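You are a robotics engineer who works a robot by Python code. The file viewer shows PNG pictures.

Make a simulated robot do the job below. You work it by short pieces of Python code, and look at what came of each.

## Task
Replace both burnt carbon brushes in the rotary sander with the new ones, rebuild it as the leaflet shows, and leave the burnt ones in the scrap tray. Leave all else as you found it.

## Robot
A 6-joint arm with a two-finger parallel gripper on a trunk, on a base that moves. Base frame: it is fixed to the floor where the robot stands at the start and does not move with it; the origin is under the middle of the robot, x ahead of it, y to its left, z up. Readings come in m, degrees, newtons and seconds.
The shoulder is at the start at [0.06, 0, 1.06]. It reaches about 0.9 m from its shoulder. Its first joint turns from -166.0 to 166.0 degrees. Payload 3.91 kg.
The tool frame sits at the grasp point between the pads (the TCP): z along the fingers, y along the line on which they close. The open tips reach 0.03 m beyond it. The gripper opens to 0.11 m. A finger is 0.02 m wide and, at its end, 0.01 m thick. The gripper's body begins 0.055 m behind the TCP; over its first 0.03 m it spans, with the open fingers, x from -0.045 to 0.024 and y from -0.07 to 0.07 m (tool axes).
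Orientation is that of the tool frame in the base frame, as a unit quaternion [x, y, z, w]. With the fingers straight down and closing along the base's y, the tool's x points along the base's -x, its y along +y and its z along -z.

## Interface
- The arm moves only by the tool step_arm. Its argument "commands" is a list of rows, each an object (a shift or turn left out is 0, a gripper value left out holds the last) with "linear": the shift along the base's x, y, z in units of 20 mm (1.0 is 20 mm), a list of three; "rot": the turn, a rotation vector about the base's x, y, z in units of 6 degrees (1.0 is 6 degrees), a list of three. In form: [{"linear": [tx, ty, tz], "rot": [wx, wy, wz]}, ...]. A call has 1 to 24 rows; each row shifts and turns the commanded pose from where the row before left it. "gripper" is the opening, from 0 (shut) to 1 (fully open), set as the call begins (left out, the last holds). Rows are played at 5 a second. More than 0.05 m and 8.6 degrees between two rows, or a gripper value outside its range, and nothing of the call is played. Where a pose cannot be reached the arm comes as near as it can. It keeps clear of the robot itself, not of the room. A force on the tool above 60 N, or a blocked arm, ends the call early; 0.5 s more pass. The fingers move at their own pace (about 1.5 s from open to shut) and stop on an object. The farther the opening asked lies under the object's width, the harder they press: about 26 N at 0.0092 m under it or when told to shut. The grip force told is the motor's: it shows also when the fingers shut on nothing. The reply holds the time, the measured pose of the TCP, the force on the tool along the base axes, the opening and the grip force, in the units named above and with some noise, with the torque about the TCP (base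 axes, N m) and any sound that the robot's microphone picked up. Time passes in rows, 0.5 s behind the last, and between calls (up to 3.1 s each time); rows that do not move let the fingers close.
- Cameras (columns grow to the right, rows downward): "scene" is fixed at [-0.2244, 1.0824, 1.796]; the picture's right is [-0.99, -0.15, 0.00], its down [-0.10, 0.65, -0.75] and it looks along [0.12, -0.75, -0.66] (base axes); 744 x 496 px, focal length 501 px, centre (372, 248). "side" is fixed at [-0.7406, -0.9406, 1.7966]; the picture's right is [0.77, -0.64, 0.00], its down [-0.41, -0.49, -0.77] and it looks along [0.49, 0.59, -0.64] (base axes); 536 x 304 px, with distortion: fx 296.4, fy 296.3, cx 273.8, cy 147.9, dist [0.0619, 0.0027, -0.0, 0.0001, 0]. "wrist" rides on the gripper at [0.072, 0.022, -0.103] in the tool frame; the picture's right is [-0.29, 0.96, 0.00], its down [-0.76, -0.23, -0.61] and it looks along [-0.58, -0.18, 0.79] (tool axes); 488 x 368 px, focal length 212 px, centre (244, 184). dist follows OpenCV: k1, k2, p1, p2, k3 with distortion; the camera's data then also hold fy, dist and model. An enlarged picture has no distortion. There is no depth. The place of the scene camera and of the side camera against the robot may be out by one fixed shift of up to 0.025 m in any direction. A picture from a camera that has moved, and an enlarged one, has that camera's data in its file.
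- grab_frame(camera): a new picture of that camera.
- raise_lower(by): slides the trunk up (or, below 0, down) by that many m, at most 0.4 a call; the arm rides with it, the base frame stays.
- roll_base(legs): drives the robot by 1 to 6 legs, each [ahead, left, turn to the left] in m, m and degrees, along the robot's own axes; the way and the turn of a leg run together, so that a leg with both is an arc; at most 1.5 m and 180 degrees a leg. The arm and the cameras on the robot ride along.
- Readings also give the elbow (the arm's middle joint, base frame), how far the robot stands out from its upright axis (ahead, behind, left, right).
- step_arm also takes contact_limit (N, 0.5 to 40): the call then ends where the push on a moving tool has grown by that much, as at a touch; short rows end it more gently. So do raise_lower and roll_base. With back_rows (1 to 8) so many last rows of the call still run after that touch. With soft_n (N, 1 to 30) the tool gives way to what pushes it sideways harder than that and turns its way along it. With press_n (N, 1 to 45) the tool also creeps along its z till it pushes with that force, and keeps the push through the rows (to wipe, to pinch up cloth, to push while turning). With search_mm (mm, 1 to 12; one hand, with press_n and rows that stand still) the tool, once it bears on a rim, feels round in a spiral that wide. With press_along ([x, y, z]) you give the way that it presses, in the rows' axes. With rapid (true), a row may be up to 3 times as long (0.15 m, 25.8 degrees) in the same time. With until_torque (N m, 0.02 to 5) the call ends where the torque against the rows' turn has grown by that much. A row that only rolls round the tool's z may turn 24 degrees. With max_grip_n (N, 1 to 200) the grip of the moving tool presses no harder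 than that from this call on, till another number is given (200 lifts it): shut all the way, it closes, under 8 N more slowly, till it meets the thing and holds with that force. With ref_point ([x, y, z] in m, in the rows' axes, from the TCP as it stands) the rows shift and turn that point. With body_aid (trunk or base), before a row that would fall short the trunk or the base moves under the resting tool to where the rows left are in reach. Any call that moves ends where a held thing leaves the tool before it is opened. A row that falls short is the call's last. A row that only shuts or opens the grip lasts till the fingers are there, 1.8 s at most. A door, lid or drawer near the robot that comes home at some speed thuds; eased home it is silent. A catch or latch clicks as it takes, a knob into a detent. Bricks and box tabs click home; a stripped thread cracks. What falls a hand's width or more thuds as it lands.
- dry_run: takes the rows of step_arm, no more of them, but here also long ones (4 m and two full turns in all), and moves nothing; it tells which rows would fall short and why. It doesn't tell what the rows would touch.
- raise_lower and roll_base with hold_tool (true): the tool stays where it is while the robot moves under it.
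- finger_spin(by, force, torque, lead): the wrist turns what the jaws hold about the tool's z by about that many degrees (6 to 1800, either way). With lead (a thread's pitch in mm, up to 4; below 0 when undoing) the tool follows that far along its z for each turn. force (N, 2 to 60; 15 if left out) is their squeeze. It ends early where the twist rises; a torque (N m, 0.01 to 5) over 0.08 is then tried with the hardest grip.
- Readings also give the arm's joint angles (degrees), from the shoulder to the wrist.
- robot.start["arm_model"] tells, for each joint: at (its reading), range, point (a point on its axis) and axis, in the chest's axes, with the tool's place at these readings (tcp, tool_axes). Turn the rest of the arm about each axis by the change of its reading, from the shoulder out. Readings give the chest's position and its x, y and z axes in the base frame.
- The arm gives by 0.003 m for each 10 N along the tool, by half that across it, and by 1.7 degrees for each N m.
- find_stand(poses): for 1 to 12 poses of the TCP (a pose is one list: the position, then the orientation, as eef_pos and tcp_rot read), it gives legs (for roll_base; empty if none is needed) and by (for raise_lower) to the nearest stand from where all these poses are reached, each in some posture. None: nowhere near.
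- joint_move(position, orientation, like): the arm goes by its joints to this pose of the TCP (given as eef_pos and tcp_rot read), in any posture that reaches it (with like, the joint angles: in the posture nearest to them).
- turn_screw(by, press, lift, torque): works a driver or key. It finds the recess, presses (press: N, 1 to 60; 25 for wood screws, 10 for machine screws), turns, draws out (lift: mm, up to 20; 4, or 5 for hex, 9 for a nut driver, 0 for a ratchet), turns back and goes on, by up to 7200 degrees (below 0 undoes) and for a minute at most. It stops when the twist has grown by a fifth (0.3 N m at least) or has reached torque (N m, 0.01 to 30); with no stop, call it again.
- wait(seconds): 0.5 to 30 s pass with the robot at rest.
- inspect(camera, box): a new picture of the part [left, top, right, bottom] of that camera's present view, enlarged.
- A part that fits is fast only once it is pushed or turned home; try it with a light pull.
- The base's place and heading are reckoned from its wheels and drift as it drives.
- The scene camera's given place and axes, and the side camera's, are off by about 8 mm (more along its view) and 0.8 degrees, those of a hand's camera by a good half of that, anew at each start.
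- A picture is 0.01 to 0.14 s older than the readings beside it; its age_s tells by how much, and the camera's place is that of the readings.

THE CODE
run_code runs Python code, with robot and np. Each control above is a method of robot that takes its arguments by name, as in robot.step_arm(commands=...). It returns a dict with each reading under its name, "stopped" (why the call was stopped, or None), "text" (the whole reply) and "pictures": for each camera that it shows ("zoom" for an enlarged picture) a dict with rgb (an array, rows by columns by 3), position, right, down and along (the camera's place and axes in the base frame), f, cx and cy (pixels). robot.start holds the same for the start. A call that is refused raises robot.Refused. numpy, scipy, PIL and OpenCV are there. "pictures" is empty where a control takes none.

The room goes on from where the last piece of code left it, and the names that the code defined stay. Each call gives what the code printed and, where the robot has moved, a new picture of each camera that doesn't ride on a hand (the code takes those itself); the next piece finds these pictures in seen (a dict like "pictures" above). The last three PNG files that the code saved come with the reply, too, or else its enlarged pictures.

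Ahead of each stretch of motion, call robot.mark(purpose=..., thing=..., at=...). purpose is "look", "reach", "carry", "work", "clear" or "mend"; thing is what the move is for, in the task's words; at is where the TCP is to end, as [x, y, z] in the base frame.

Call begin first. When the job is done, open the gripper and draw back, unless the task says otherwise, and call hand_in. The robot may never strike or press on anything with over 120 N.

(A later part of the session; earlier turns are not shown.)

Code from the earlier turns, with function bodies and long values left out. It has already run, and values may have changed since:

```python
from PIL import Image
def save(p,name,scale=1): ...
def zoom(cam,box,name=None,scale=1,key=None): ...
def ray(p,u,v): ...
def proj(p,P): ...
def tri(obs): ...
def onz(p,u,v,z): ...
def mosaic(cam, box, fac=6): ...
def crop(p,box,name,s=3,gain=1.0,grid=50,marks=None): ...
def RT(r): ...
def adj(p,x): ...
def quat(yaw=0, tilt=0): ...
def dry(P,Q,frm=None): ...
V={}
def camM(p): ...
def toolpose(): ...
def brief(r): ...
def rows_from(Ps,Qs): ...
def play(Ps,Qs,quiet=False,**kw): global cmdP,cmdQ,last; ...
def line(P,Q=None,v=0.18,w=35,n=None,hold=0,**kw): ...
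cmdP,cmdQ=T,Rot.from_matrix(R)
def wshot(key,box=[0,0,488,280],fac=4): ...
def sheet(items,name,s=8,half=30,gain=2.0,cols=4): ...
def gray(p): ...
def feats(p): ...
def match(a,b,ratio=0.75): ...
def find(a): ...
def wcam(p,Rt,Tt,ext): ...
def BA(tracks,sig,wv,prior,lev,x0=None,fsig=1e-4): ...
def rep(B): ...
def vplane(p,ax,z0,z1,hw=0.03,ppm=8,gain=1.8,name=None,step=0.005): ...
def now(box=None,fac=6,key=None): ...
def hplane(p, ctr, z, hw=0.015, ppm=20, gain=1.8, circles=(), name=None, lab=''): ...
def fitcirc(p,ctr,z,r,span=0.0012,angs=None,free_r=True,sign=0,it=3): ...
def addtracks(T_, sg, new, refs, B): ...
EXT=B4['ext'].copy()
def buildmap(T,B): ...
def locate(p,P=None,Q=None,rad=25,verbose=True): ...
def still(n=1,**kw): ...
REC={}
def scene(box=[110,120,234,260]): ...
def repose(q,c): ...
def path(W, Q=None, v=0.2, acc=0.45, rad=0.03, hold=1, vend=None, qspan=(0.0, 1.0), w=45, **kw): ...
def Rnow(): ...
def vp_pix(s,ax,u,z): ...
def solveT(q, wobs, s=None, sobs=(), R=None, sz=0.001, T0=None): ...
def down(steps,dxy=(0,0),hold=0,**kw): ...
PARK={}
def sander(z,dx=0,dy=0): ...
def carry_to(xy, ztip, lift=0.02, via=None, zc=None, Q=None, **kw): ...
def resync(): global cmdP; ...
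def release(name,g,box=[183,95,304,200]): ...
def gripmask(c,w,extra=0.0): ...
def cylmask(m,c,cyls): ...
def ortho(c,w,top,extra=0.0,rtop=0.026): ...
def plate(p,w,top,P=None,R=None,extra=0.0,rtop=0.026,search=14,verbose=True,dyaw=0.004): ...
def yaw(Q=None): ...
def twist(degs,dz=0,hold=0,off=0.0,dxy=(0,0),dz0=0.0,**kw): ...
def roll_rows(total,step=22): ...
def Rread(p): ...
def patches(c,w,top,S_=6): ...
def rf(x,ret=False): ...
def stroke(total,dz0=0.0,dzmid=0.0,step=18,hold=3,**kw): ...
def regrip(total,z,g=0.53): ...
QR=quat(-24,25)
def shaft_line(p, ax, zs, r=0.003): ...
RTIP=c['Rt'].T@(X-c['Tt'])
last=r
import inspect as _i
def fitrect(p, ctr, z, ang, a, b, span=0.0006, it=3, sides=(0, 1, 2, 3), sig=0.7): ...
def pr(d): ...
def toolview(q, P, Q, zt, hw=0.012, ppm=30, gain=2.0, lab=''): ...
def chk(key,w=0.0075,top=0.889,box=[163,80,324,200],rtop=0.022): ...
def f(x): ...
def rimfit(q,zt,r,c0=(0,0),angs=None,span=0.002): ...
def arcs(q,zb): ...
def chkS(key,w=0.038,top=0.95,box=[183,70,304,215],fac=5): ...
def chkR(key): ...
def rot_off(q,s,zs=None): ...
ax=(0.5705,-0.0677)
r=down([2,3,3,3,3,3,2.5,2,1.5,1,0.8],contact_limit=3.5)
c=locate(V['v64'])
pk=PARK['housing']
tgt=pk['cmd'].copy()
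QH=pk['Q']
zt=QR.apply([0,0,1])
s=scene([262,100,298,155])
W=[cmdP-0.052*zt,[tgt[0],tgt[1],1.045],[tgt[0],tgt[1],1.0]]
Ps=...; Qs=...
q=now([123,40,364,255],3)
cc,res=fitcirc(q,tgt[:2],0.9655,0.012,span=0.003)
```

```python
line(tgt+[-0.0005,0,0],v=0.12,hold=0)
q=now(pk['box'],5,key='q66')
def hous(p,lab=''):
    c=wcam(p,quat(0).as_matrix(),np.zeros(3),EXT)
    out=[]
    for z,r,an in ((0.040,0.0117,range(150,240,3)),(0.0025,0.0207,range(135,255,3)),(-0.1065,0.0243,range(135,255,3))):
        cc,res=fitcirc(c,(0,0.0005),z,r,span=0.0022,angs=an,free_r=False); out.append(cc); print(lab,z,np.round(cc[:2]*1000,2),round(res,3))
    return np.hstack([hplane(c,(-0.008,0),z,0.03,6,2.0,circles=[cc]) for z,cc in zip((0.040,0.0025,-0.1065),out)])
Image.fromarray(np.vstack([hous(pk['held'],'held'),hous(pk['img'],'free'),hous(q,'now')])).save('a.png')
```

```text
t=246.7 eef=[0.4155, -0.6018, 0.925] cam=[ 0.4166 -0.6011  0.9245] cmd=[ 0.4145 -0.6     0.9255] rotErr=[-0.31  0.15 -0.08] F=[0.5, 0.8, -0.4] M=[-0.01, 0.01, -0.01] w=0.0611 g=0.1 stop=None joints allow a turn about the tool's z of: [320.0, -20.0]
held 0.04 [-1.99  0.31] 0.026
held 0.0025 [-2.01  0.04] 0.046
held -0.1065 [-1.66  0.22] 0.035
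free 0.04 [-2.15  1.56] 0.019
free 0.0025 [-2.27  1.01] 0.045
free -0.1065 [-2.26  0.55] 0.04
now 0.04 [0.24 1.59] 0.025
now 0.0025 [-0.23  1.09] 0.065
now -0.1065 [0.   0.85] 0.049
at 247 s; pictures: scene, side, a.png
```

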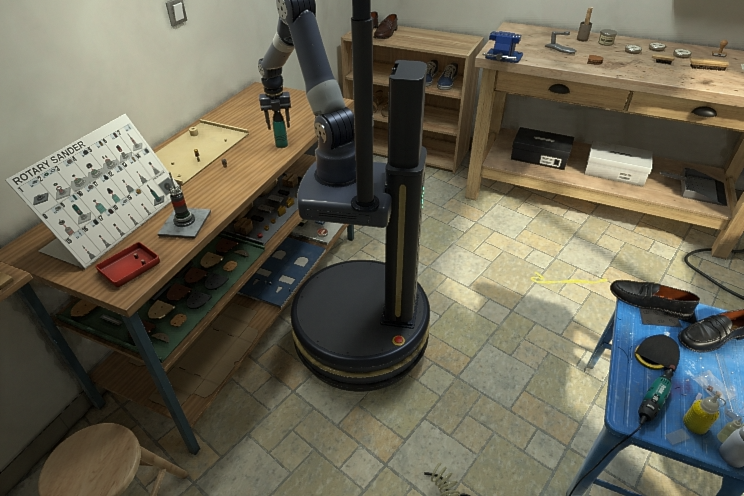

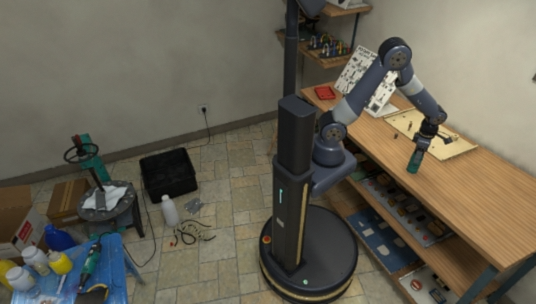

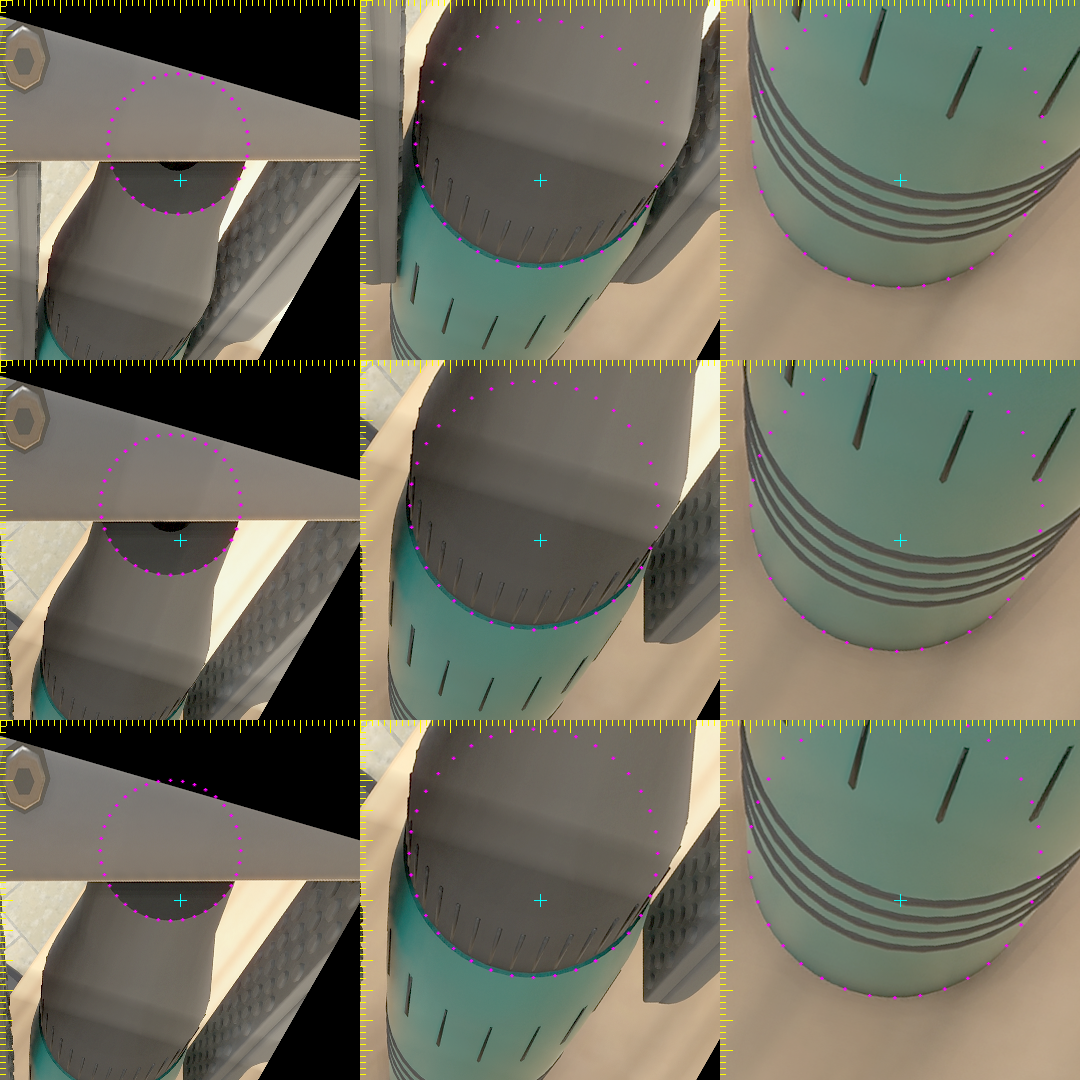

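```python
ty=cmdQ.apply([0,1,0])
line(cmdP+0.0006*ty,n=1,hold=3,gripper=0.0)
assert 0.045<last['width']<0.052
q=now(pk['box'],5,key='q67'); hous(q,'gripped')
print(yaw(REC['housing_up']['Q']),yaw(REC['housing_free']['Q']),REC['housing_free']['cmd'],REC['housing_free']['T'])
Q180=quat(178); tgt=np.array([0.5702,-0.0676,1.0685])
W=[[cmdP[0],cmdP[1],1.02],[0.475,-0.40,1.13],[tgt[0],tgt[1],1.16],tgt]
Ps,Qs=path(W,Q180,v=0.24,acc=0.55,rad=[0.05,0.12,0.035],qspan=(0.15,0.88),plan=True); print(len(Ps))
for P_,Q_ in zip(Ps,Qs): print(np.round(P_,4),round(yaw(Q_),1),round(yaw(Q_)-np.degrees(np.arctan2(P_[1]+0.325,P_[0]-0.125)),1))
print(robot.dry_run(commands=rows_from(Ps,Qs)[:24])['text'])
```

```text
t=248.0 eef=[0.4153, -0.6014, 0.9249] cam=[ 0.4151 -0.6008  0.9256] cmd=[ 0.4139 -0.6002  0.9255] rotErr=[-0.1   0.16 -0.02] F=[-1.6, 0.0, 1.0] M=[0.04, 0.04, -0.06] w=0.0458 g=25.8 stop=None mean force: [-0.58, 0.09, 1.1] | joints allow a turn about the tool's z of: [320.0, -20.0]
gripped 0.04 [-0.99  0.13] 0.027
gripped 0.0025 [-1.43 -0.1 ] 0.065
gripped -0.1065 [-1.06 -0.2 ] 0.031
179.9999999999999 179.9999999999999 [ 0.5702 -0.0676  0.9722] [ 0.5711 -0.0665  0.9686]
22
[ 0.4139 -0.6002  0.9371] 110.0 153.6
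[ 0.4139 -0.6002  0.9676] 110.0 153.6
[ 0.4157 -0.5944  0.9959] 110.0 152.8
[ 0.422  -0.5738  1.0248] 110.0 149.9
[ 0.4329 -0.5379  1.0532] 111.3 145.9
[ 0.4451 -0.4981  1.0761] 115.2 143.6
[ 0.4575 -0.457   1.0963] 121.2 142.8
[ 0.4702 -0.4145  1.1129] 128.7 143.2
[ 0.4822 -0.3737  1.1252] 136.6 144.4
[ 0.4938 -0.3341  1.1338] 144.6 146.0
[ 0.5054 -0.2938  1.1395] 152.5 147.8
[ 0.5177 -0.2509  1.1435] 160.4 149.7
[ 0.5307 -0.2054  1.1476] 167.7 151.3
[ 0.5433 -0.1616  1.1515] 173.3 152.0
[ 0.5536 -0.1254  1.1548] 176.4 151.5
[ 0.5616 -0.0975  1.1572] 177.7 150.2
[ 0.5671 -0.0784  1.1525] 178.0 148.8
[ 0.5698 -0.0689  1.1372] 178.0 148.1
[ 0.5702 -0.0676  1.1097] 178.0 148.0
[ 0.5702 -0.0676  1.0873] 178.0 148.0
[ 0.5702 -0.0676  1.0736] 178.0 148.0
[ 0.5702 -0.0676  1.0685] 178.0 148.0
every row is in reach
at 248 s; pictures: scene, side, 2204_zoom.png, 2205_zoom.png, 2206_zoom.png
```

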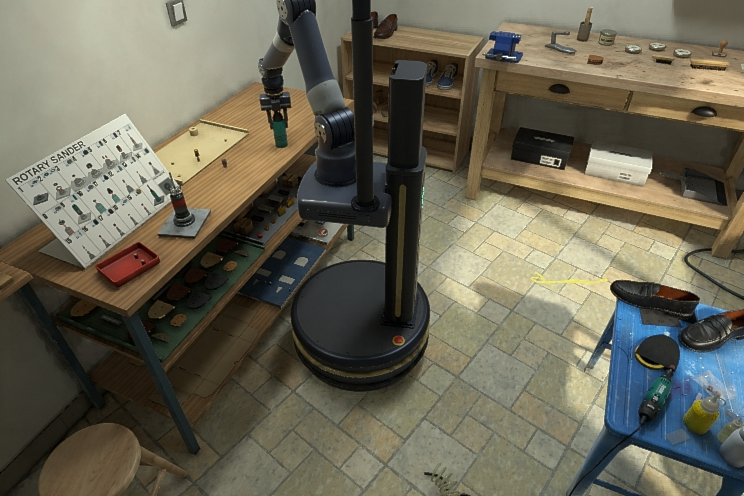

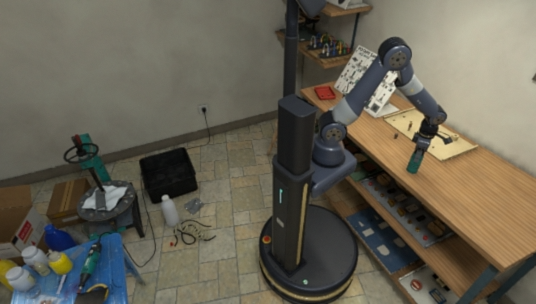

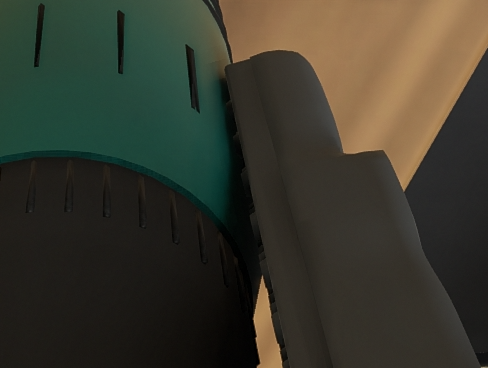

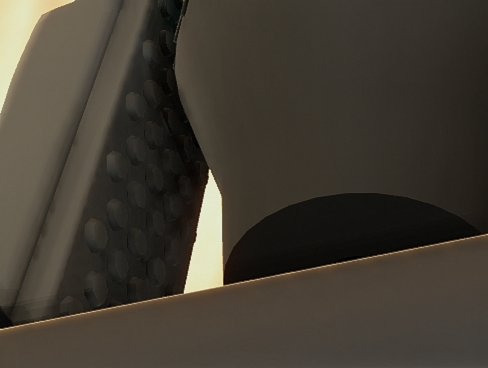

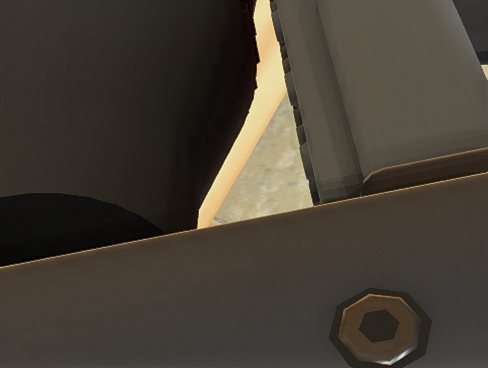

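```python
ims=[]
for k in ('housing','housing_free','housing_up'):
    p=REC[k]['img']; print(k,p['rgb'].shape,p['f'],REC[k]['cmd'],yaw(p['cmd'][1]) if 'cmd' in p else None)
    try: ims.append(hous(p,k))
    except Exception as e: print(e)
Image.fromarray(np.vstack(ims)).save('a.png')
crop(REC['housing_free']['img'],[0,0,3000,3000],'b.png',1.0,1.8)
Image.fromarray(np.hstack([vplane(REC['housing_free']['s'],ax,0.82,0.90,0.04,9),vplane(REC['housing_up']['s'],ax,0.82,0.90,0.04,9)])).save('c.png')
```

```text
housing (1104, 1952, 3) 848.8 [ 0.57   -0.0659  0.9656] 0.0
housing 0.04 [-0.25 -1.06] 0.028
housing 0.0025 [-0.08 -1.37] 0.078
housing -0.1065 [-2.15  0.54] 0.3
housing_free (1104, 976, 3) 848.8 [ 0.5702 -0.0676  0.9722] 179.9999999999999
housing_free 0.04 [-1.99  0.31] 0.021
housing_free 0.0025 [-2.02  0.1 ] 0.036
housing_free -0.1065 [-1.71  0.23] 0.048
housing_up (1104, 976, 3) 848.8 [ 0.5702 -0.0676  1.1392] 179.9999999999999
housing_up 0.04 [-1.99  0.31] 0.019
housing_up 0.0025 [-2.03  0.1 ] 0.039
housing_up -0.1065 [-1.71  0.23] 0.06
at 248 s; pictures: a.png, b.png, c.png
```

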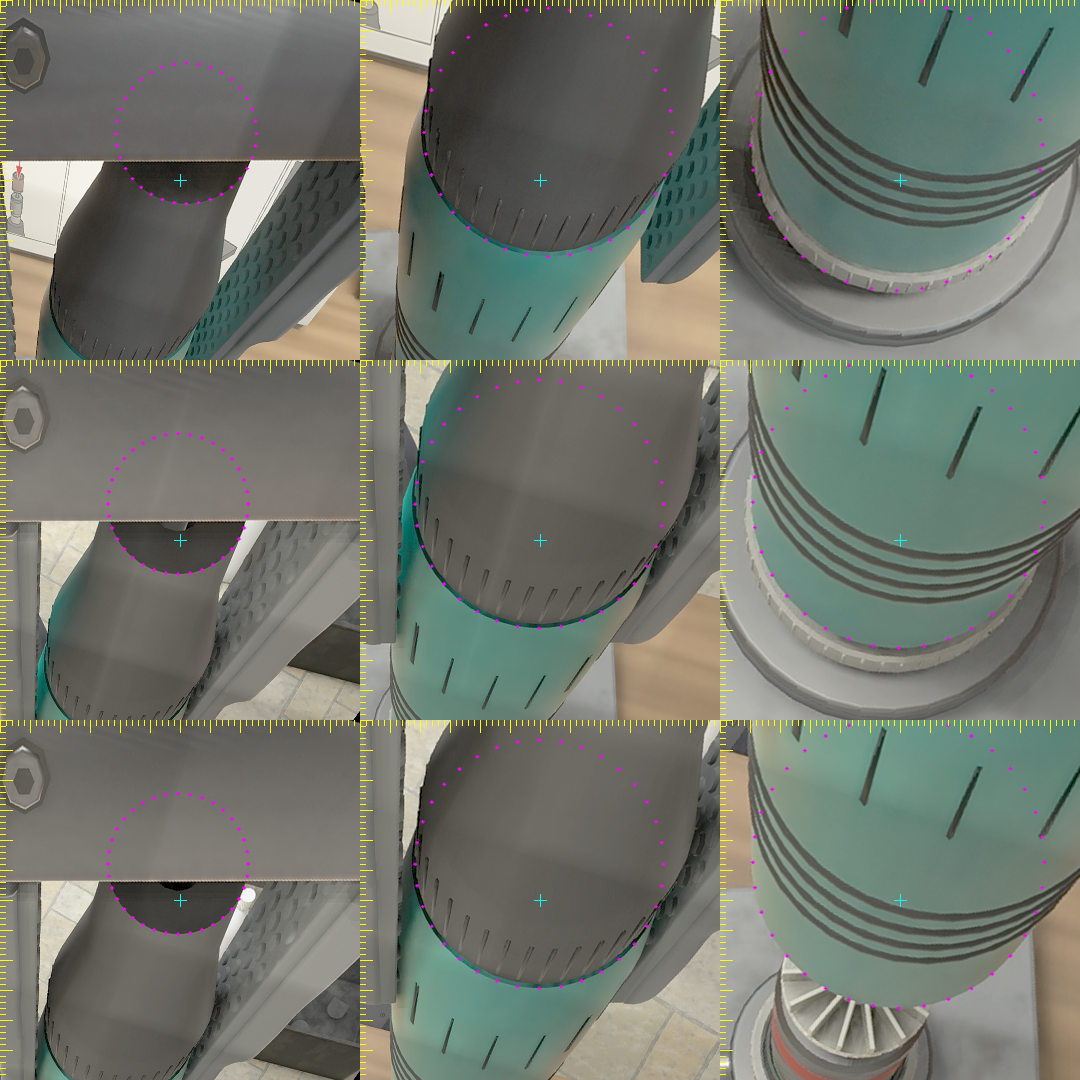

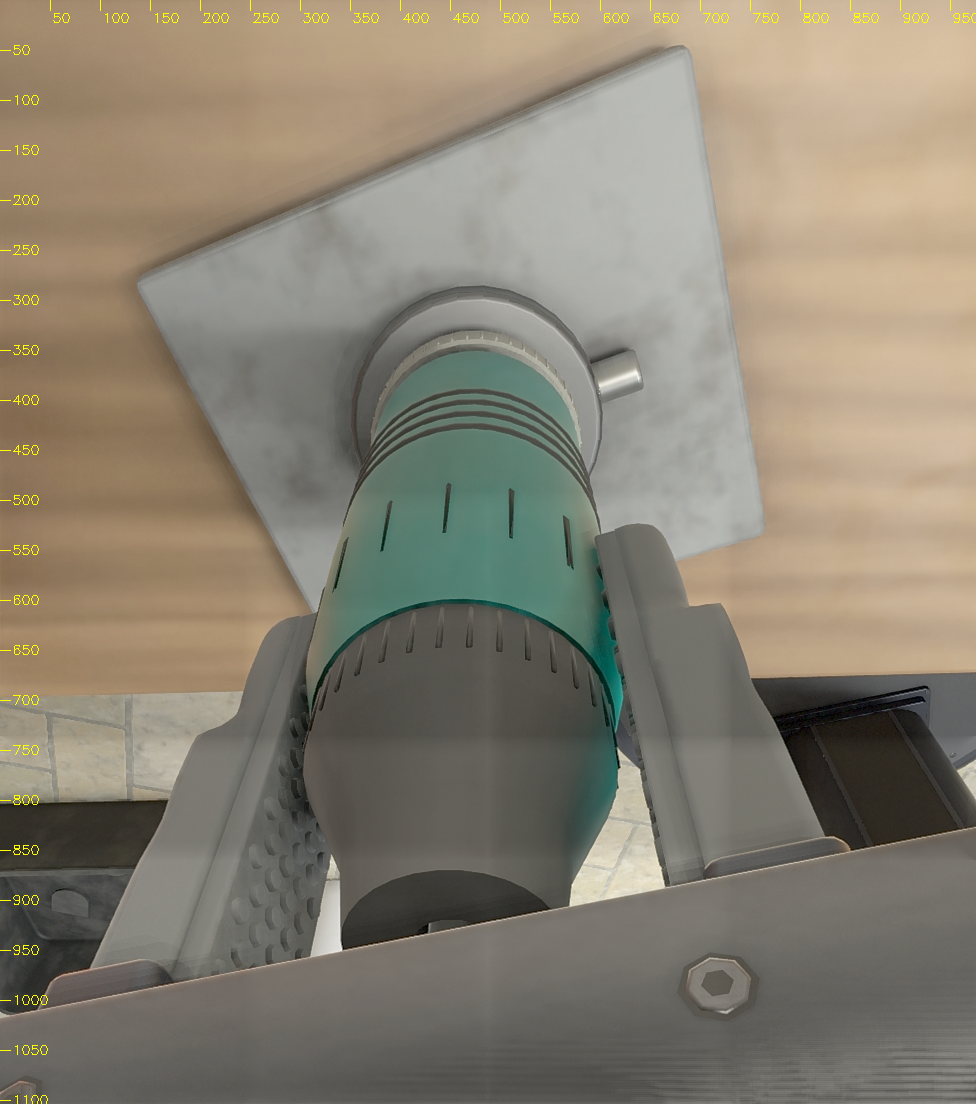

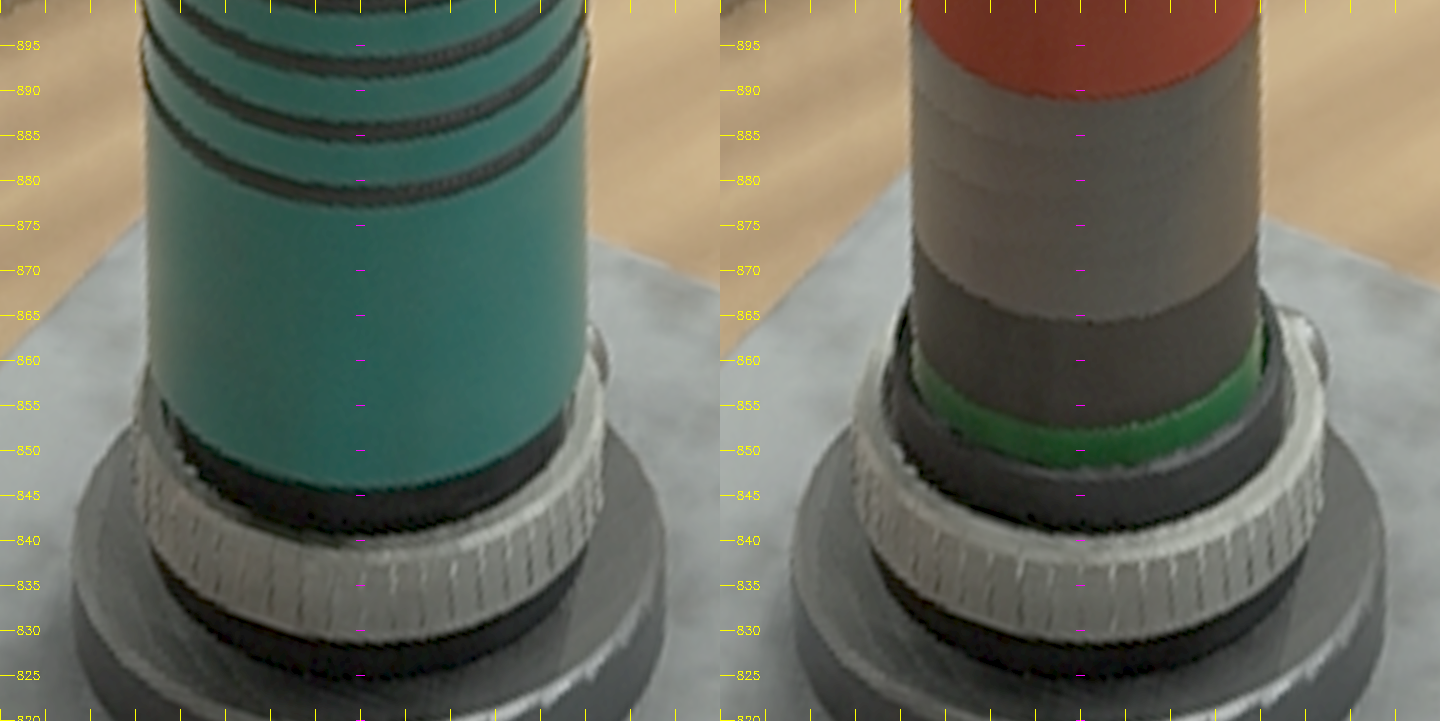

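```python
robot.mark(purpose='carry',thing='housing',at=[0.569,-0.0668,0.971])
tgt=np.array([0.5690,-0.0668,1.0685])
W=[[cmdP[0],cmdP[1],1.02],[0.475,-0.40,1.13],[tgt[0],tgt[1],1.16],tgt]
Ps,Qs=path(W,Q180,v=0.24,acc=0.52,rad=[0.05,0.12,0.035],qspan=(0.15,0.88),plan=True); print(len(Ps))
assert len(Ps)<=24
play(Ps+[Ps[-1]]*(len(Ps)<24),Qs+[Qs[-1]]*(len(Ps)<24))
def chkH(key):
    p=wshot('v'+key,[0,0,488,280],4)
    c=plate(p,0.048,1.0,R=Rread(p),dyaw=0.03,search=20,rtop=0.026)
    q=repose(now([163,30,324,255],5),c); V['q'+key]=q; V['s'+key]=scene([150,130,215,240])
    cc=wcam(q,quat(0).as_matrix(),np.zeros(3),EXT); o=[]
    for z,r,an in ((0.040,0.0117,range(150,240,3)),(-0.1065,0.0243,range(135,255,3))):
        x,res=fitcirc(cc,(-0.001,0.0),z,r,span=0.0012,angs=an,free_r=False); w=q['Tt']+q['Rt']@np.array([-x[0],x[1],-z]); o.append(w)
        print(' in hand',z,np.round(x[:2]*1000,2),round(res,3),'plate',np.round(w*1000,2))
    return q
q=chkH('68')
crop(q,[0,0,2000,2000],'a.png',1.0,1.8)
s=V['s68']; vplane(s,ax,0.90,1.04,0.04,7,name='b.png')
print('housing u',shaft_line(s,ax,[0.965,0.97,0.975],r=0.0245)[0].T,'stator u',shaft_line(s,ax,[0.912,0.92],r=0.0193)[0].T,'holder',shaft_line(s,ax,[0.868,0.872],r=0.0192)[0].T)
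```

```text
23
t=253.8 eef=[0.5713, -0.0656, 1.068] cam=[ 0.571  -0.0661  1.0697] cmd=[ 0.569  -0.0668  1.0685] rotErr=[ 0.01 -0.27  0.11] F=[0.8, 0.3, -0.6] M=[-0.01, -0.02, 0.01] w=0.0458 g=26.2 stop=None joints allow a turn about the tool's z of: [320.0, -20.0]
plate: T [ 571.7   -61.77 1066.4 ] dev [ 2.7   5.03 -2.1 ] deg [-1.22  0.48 -1.02] n 164 rms 0.33 sd [0.85 0.8  0.12]
 in hand 0.04 [-0.99  0.11] 0.019 plate [ 572.79  -60.99 1106.39]
 in hand -0.1065 [-1.1  -0.18] 0.042 plate [572.54 -64.14 959.92]
housing u [[-0.3438 -0.6875 -0.1146]
 [49.2708 48.5833 48.3542]] stator u [[ 0.5575  0.5575]
 [39.025  39.025 ]] holder [[ 0.555   0.6475]
 [38.85   38.665 ]]
at 254 s; pictures: scene, side, a.png, b.png
```

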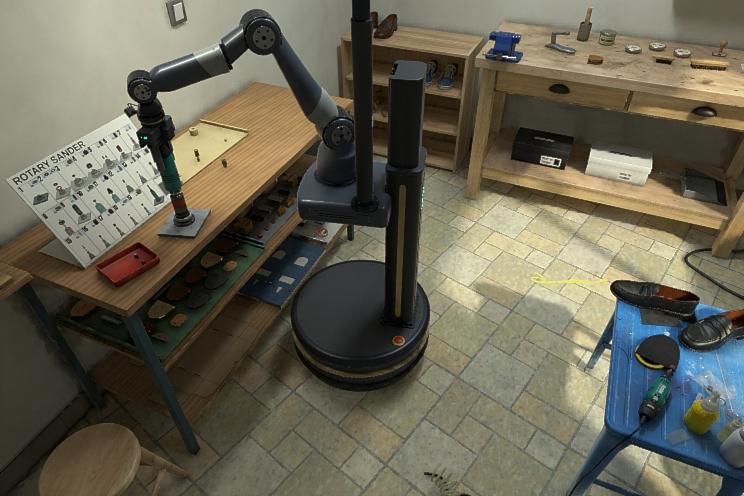

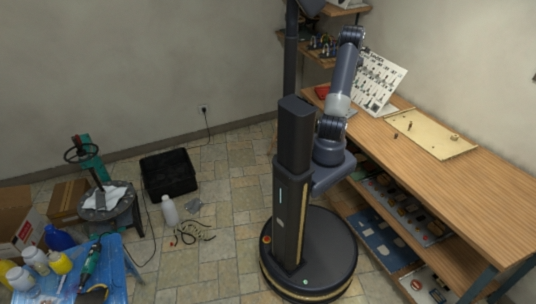

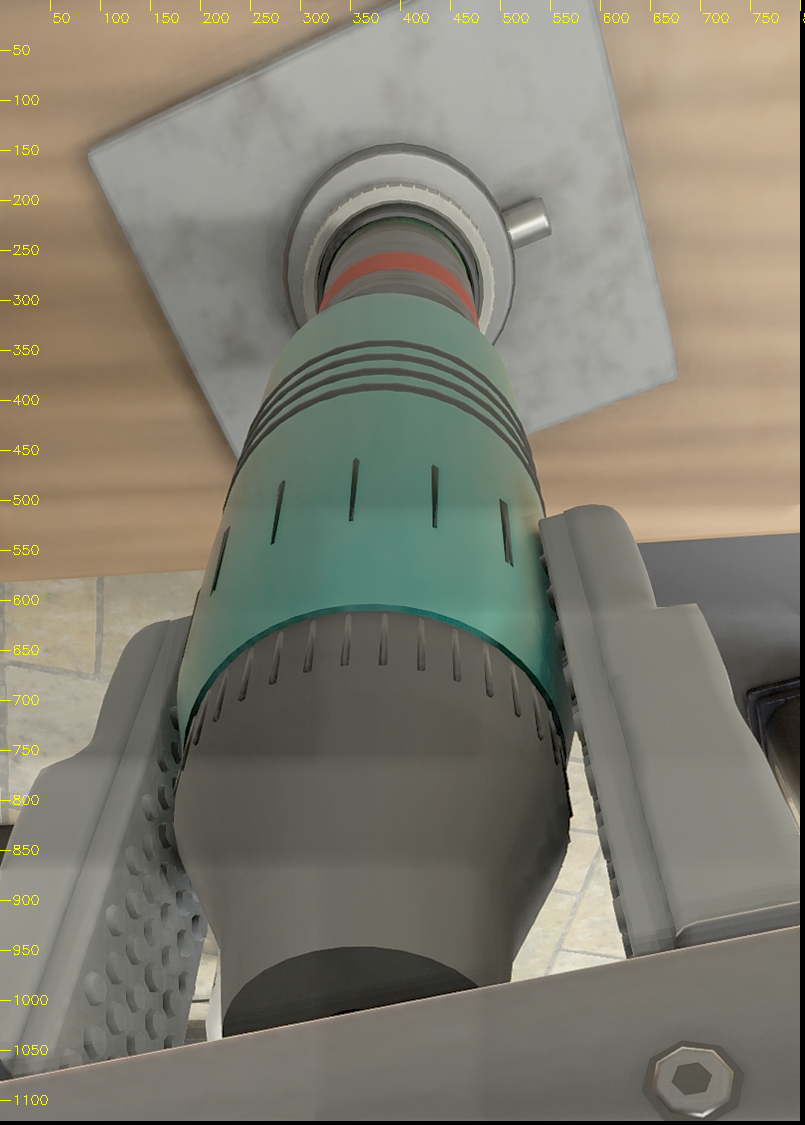

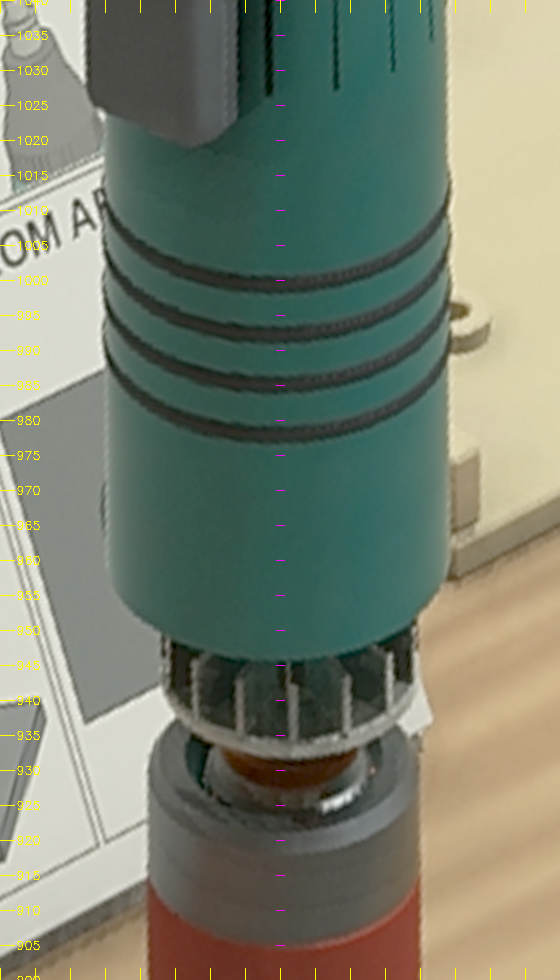

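```python
src=_i.getsource(plate).replace('def plate(','def plate2(').replace('x[3:5]/0.001','x[3:5]/0.00005')
exec(src)
def mk(key,w,top,rtop=0.026,q=None):
    p=V['v'+key]; P_,Q_=p['cmd']; c=plate2(p,w,top,P=P_,R=Rread(p),dyaw=0.03,search=20,rtop=rtop,verbose=False)
    return repose(V['q'+key],c)
QQ={k:mk(k,w,top) for k,w,top in (('68',0.048,1.0),('55',0.038,0.95),('57',0.038,0.95),('40',0.0075,0.889),('50',0.0075,0.889))}
ims=[]
for k,q in QQ.items():
    print(k,'T',np.round(q['Tt']*1000,2),'cmd',V['v'+k]['cmd'][0])
    az=np.degrees(np.arctan2(q['position'][1]+0.0673,q['position'][0]-0.5704))
    cs=[]
    for z,r,hw in ((0.8560,0.0259,75),):
        cc,res=fitcirc(q,(0.5704,-0.0673),z,r,span=0.0009,angs=np.arange(az-hw,az+hw,2),free_r=True); print('   ',z,np.round(cc*1000,2),round(res,3)); cs.append(cc)
    ims.append(hplane(q,(0.5704,-0.0673),0.856,0.04,6,2.0,circles=cs,lab=k))
Image.fromarray(np.vstack([np.hstack(ims[:3]),np.hstack(ims[3:]+[ims[0]*0])])).save('a.png')
```

```text
68 T [ 569.63  -66.93 1066.68] cmd [ 0.569  -0.0668  1.0685]
    0.856 [570.95 -67.61  25.98] 0.055
55 T [570.2  -69.07 952.85] cmd [ 0.5694 -0.0675  0.953 ]
    0.856 [570.23 -67.2   26.15] 0.051
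57 T [569.95 -67.26 935.82] cmd [ 0.5694 -0.0666  0.9362]
    0.856 [570.17 -67.21  26.12] 0.068
40 T [572.29 -57.04 925.97] cmd [ 0.5704 -0.0567  0.929 ]
    0.856 [570.24 -67.77  25.96] 0.042
50 T [571.12 -79.27 930.96] cmd [ 0.5707 -0.0783  0.9317]
    0.856 [570.34 -68.03  26.02] 0.05
at 254 s; pictures: a.png
```

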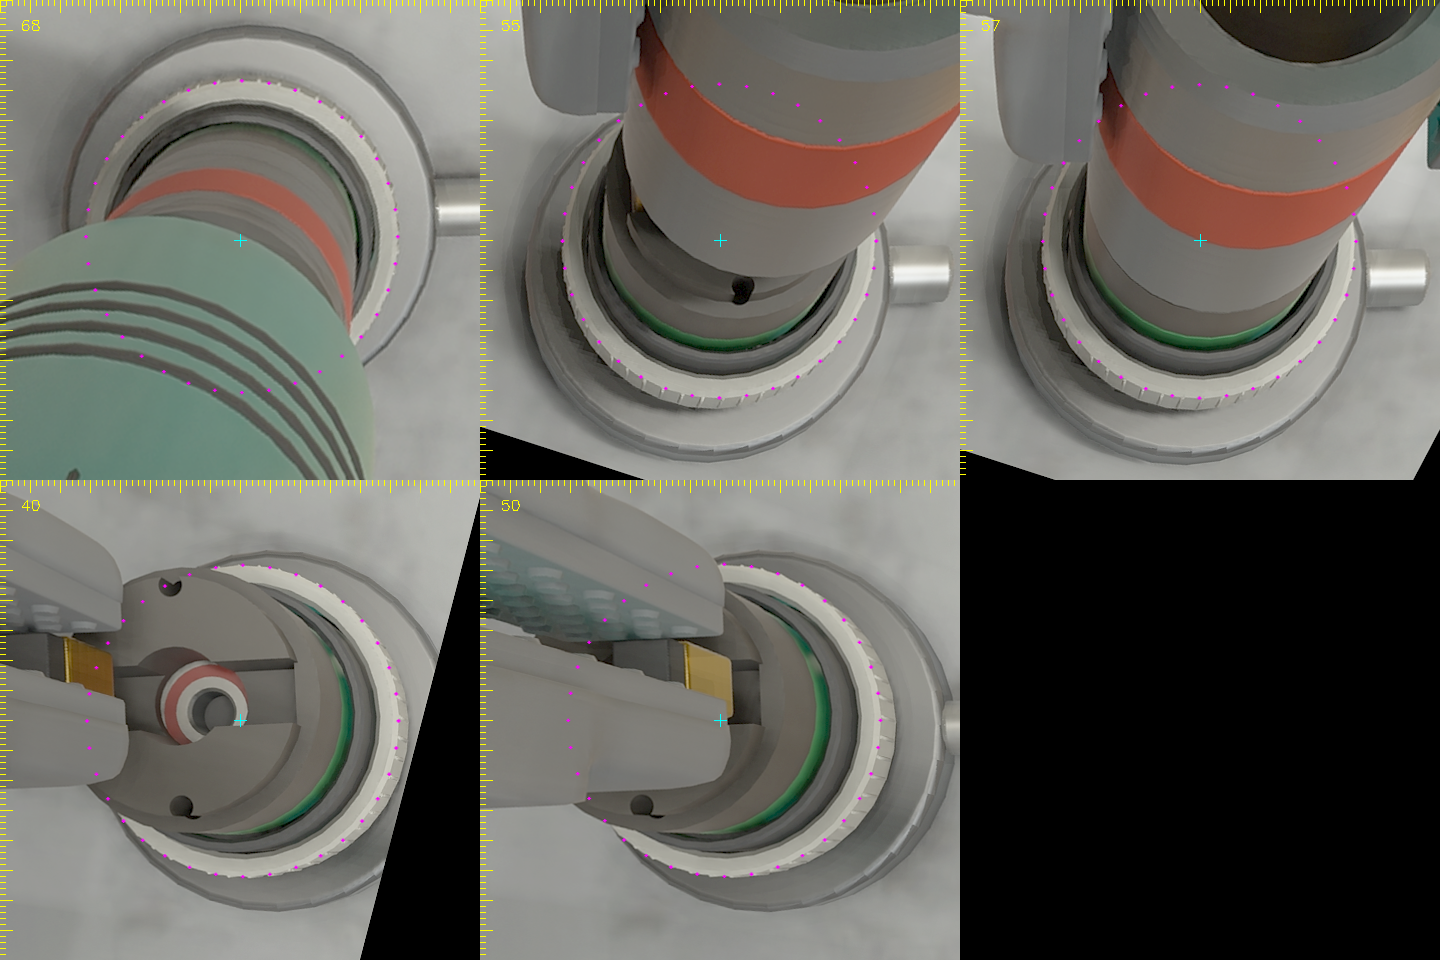

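```python
Image.fromarray(np.vstack([vplane(s_,ax,0.925,0.952,0.025,24) for s_ in (V['s64'],V['s68'])])).save('a.png')
for k,s_ in (('orig',REC['housing_up']['s']),('held',V['s64']),('now',V['s68'])):
    print(k,shaft_line(s_,ax,[0.9425,0.944],r=0.0183)[0].T.round(2).tolist())
print('orig shaft',shaft_line(REC['housing_up']['s'],ax,[0.97,0.985,1.0,1.008])[0].T.round(2).tolist())
crop(PARK['rotor seated']['img'],[150,400,500,900],'b.png',2,1.8)
```

```text
orig [[1.15, 1.07], [34.97, 34.79]]
held [[1.42, 1.42], [35.15, 35.15]]
now [[1.6, 1.69], [35.15, 34.97]]
orig shaft [[0.65, 0.6, 0.5, 0.48], [5.7, 5.7, 5.8, 5.75]]
at 254 s; pictures: a.png, b.png
```

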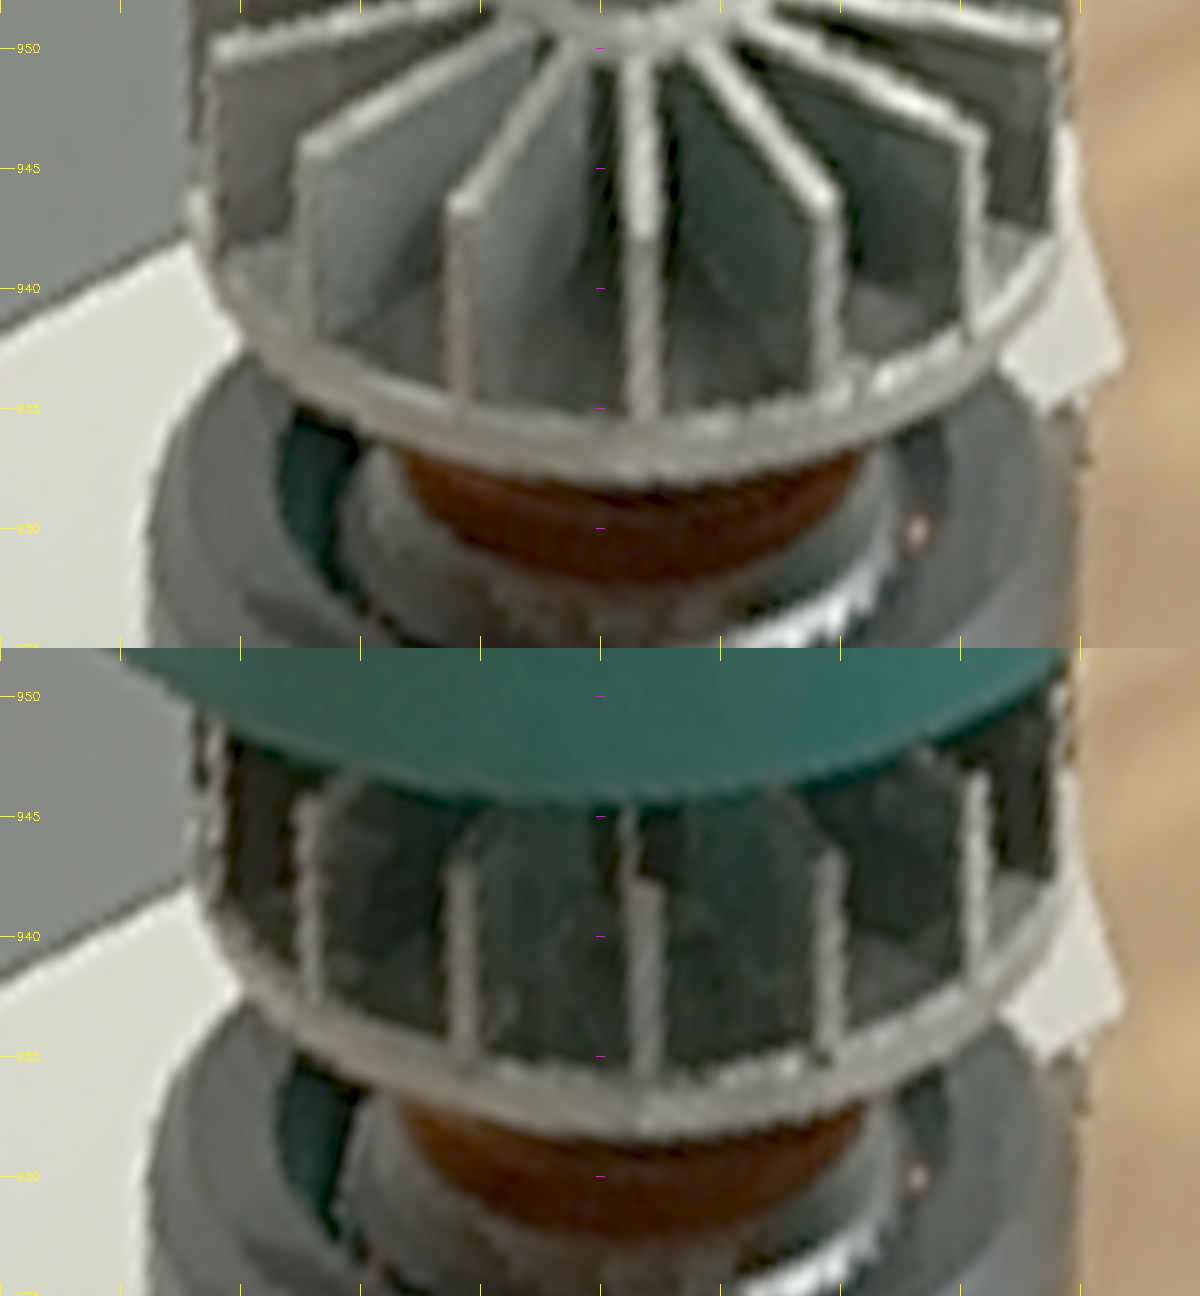

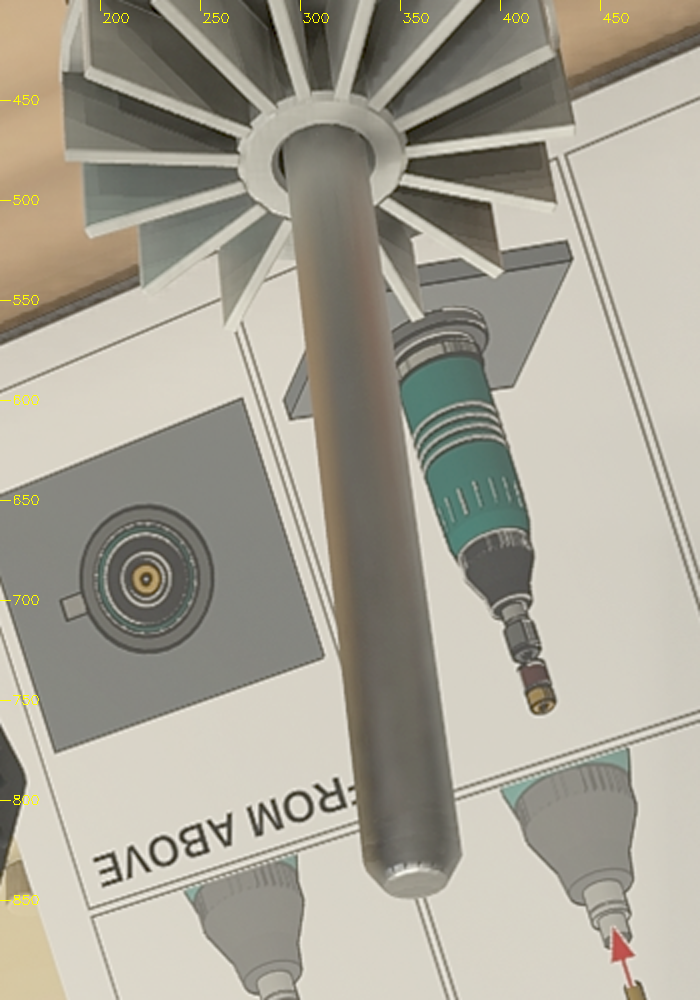

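```python
def chkH(key):
    p=wshot('v'+key,[0,0,488,280],4)
    c=plate2(p,0.048,1.0,R=Rread(p),dyaw=0.03,search=20,rtop=0.026)
    q=repose(now([163,30,324,255],5),c); V['q'+key]=q; V['s'+key]=scene([150,130,215,240])
    az=np.degrees(np.arctan2(q['position'][1]+0.0673,q['position'][0]-0.5704))
    rc,res=fitcirc(q,(0.5704,-0.0673),0.856,0.026,span=0.0009,angs=np.arange(az-70,az+70,2),free_r=False); print(' ring',np.round(rc*1000,2),round(res,3))
    cc=wcam(q,quat(0).as_matrix(),np.zeros(3),EXT)
    for z,r,an in ((0.040,0.0117,range(150,240,3)),(-0.1065,0.0243,range(135,255,3))):
        x,res=fitcirc(cc,(-0.001,0.0),z,r,span=0.0012,angs=an,free_r=False); w=q['Tt']+q['Rt']@np.array([-x[0],x[1],-z])
        print(' in hand',z,np.round(x[:2]*1000,2),round(res,3),'plate',np.round(w*1000,2))
    return q
r=down([1.5,4,5,5,5,5,5,5,4,3,2],dxy=(-0.0005,-0.0010),contact_limit=2.5)
if r['stopped']: resync()
q=chkH('69'); s=V['s69']; zb=q['Tt'][2]-0.1065
vplane(s,ax,0.85,0.99,0.04,7,name='b.png')
print('housing u',shaft_line(s,ax,[zb+0.005,zb+0.01,zb+0.015,zb+0.06,zb+0.07],r=0.0245)[0].T.round(2).tolist(),'stator u',shaft_line(s,ax,[0.885,0.89],r=0.0193)[0].T.round(2).tolist())
```

```text
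t=256.5 eef=[0.5704, -0.069, 1.0244] cam=[ 0.5688 -0.0689  1.0238] cmd=[ 0.5685 -0.0678  1.024 ] rotErr=[-0.09 -0.21  0.17] F=[-0.3, -0.1, -1.5] M=[0.01, -0.04, -0.02] w=0.0458 g=25.4 stop=None joints allow a turn about the tool's z of: [320.0, -20.0]
plate: T [ 568.66  -67.5  1022.12] dev [ 0.16  0.3  -1.88] deg [-0.    0.   -1.18] n 173 rms 0.45 sd [0.02 0.02 0.09]
 ring [570.93 -67.56  26.  ] 0.048
 in hand 0.04 [-1.01  0.13] 0.024 plate [ 569.46  -67.52 1062.13]
 in hand -0.1065 [-1.11 -0.29] 0.051 plate [570.3  -67.69 915.63]
housing u [[1.26, 1.26, 1.26, 1.37, -0.46], [48.81, 48.81, 48.81, 48.12, 51.33]] stator u [[0.65, 0.65], [38.84, 38.84]]
at 256 s; pictures: scene, side, b.png
```

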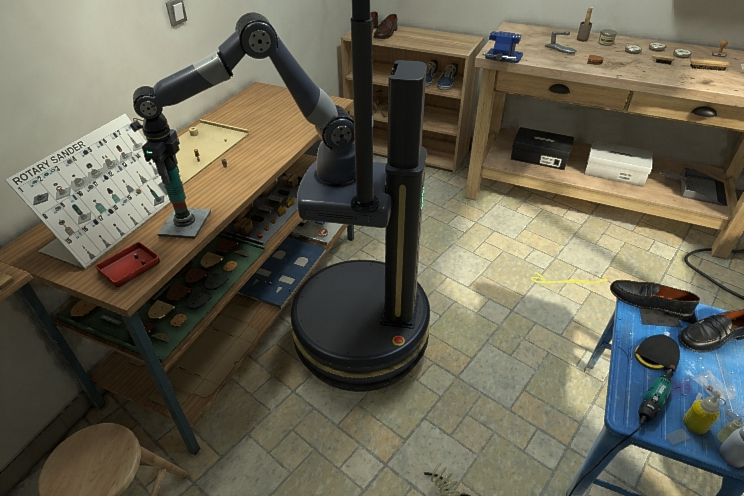

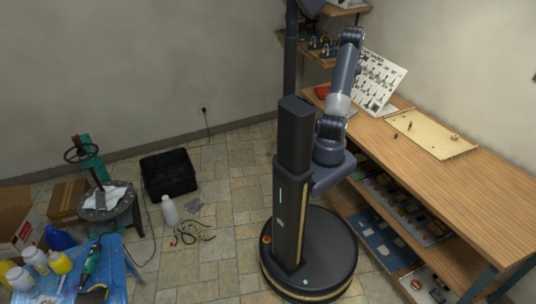

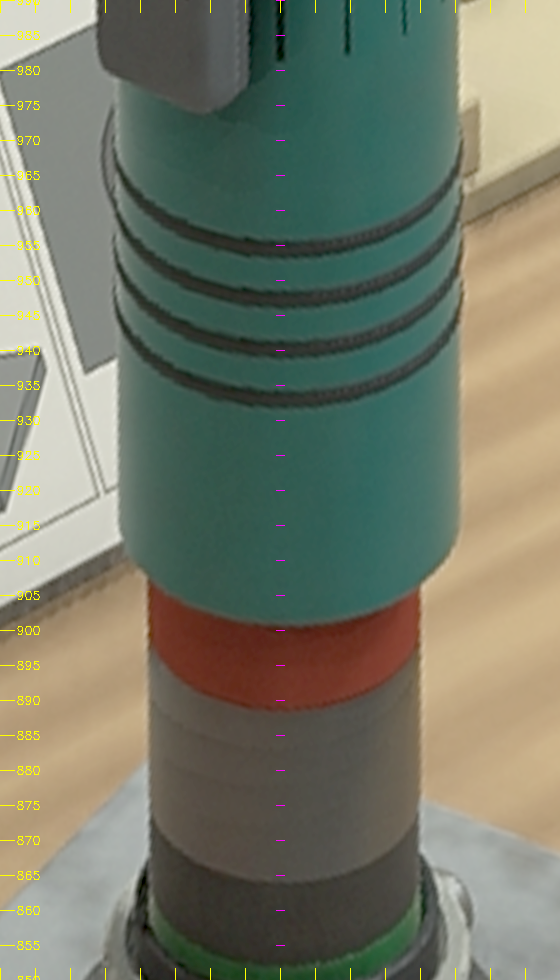

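```python
r=down([1,2,2.5,2.5,2.5,2.5,3,3,4,4,4,4,4,3.5,3,2.5,2,1.5,1.2,1.0,1.0,1.0,1.0],dxy=(0.0006,-0.0001),contact_limit=2.8)
if r['stopped']: resync()
q=chkH('70'); s=V['s70']; zb=q['Tt'][2]-0.1065
Image.fromarray(np.hstack([vplane(REC['housing_free']['s'],ax,0.82,0.90,0.04,9),vplane(s,ax,0.82,0.90,0.04,9)])).save('b.png')
print('housing u',shaft_line(s,ax,[zb+0.008,zb+0.012,zb+0.015,zb+0.06],r=0.0245)[0].T.round(2).tolist())
crop(q,[0,0,2000,2000],'a.png',1.0,1.8)
```

```text
t=261.8 eef=[0.5698, -0.0672, 0.9684] cam=[ 0.5688 -0.0673  0.9683] cmd=[ 0.5691 -0.0679  0.9673] rotErr=[-0.09 -0.03  0.06] F=[-1.2, 2.3, -1.2] M=[-0.01, 0.12, -0.02] w=0.0458 g=26.2 stop=stopped in row 23: the force on the tool changed by as much as was asked; the commanded pose now lies on the row's line, as far along as the tool got joints allow a turn about the tool's z of: [320.0, -20.0] | stopped in row 23: the force on the tool changed by as much as was asked; the commanded pose now lies on the row's line, as far along as the tool got
resync z [ 0.5691 -0.0679  0.968 ]
plate: T [569.55 -67.15 964.89] dev [ 0.45  0.75 -3.07] deg [-0.    0.   -1.02] n 143 rms 0.43 sd [0.02 0.02 0.08]
 ring [571.17 -67.44  26.  ] 0.063
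 in hand 0.04 [-0.69  0.28] 0.025 plate [ 570.15  -67.31 1004.9 ]
 in hand -0.1065 [-1.18 -0.34] 0.067 plate [570.93 -67.29 858.4 ]
housing u [[0.92, 0.8, 0.8, 0.69], [49.04, 48.81, 48.81, 49.04]]
at 262 s; pictures: scene, side, b.png, a.png
```

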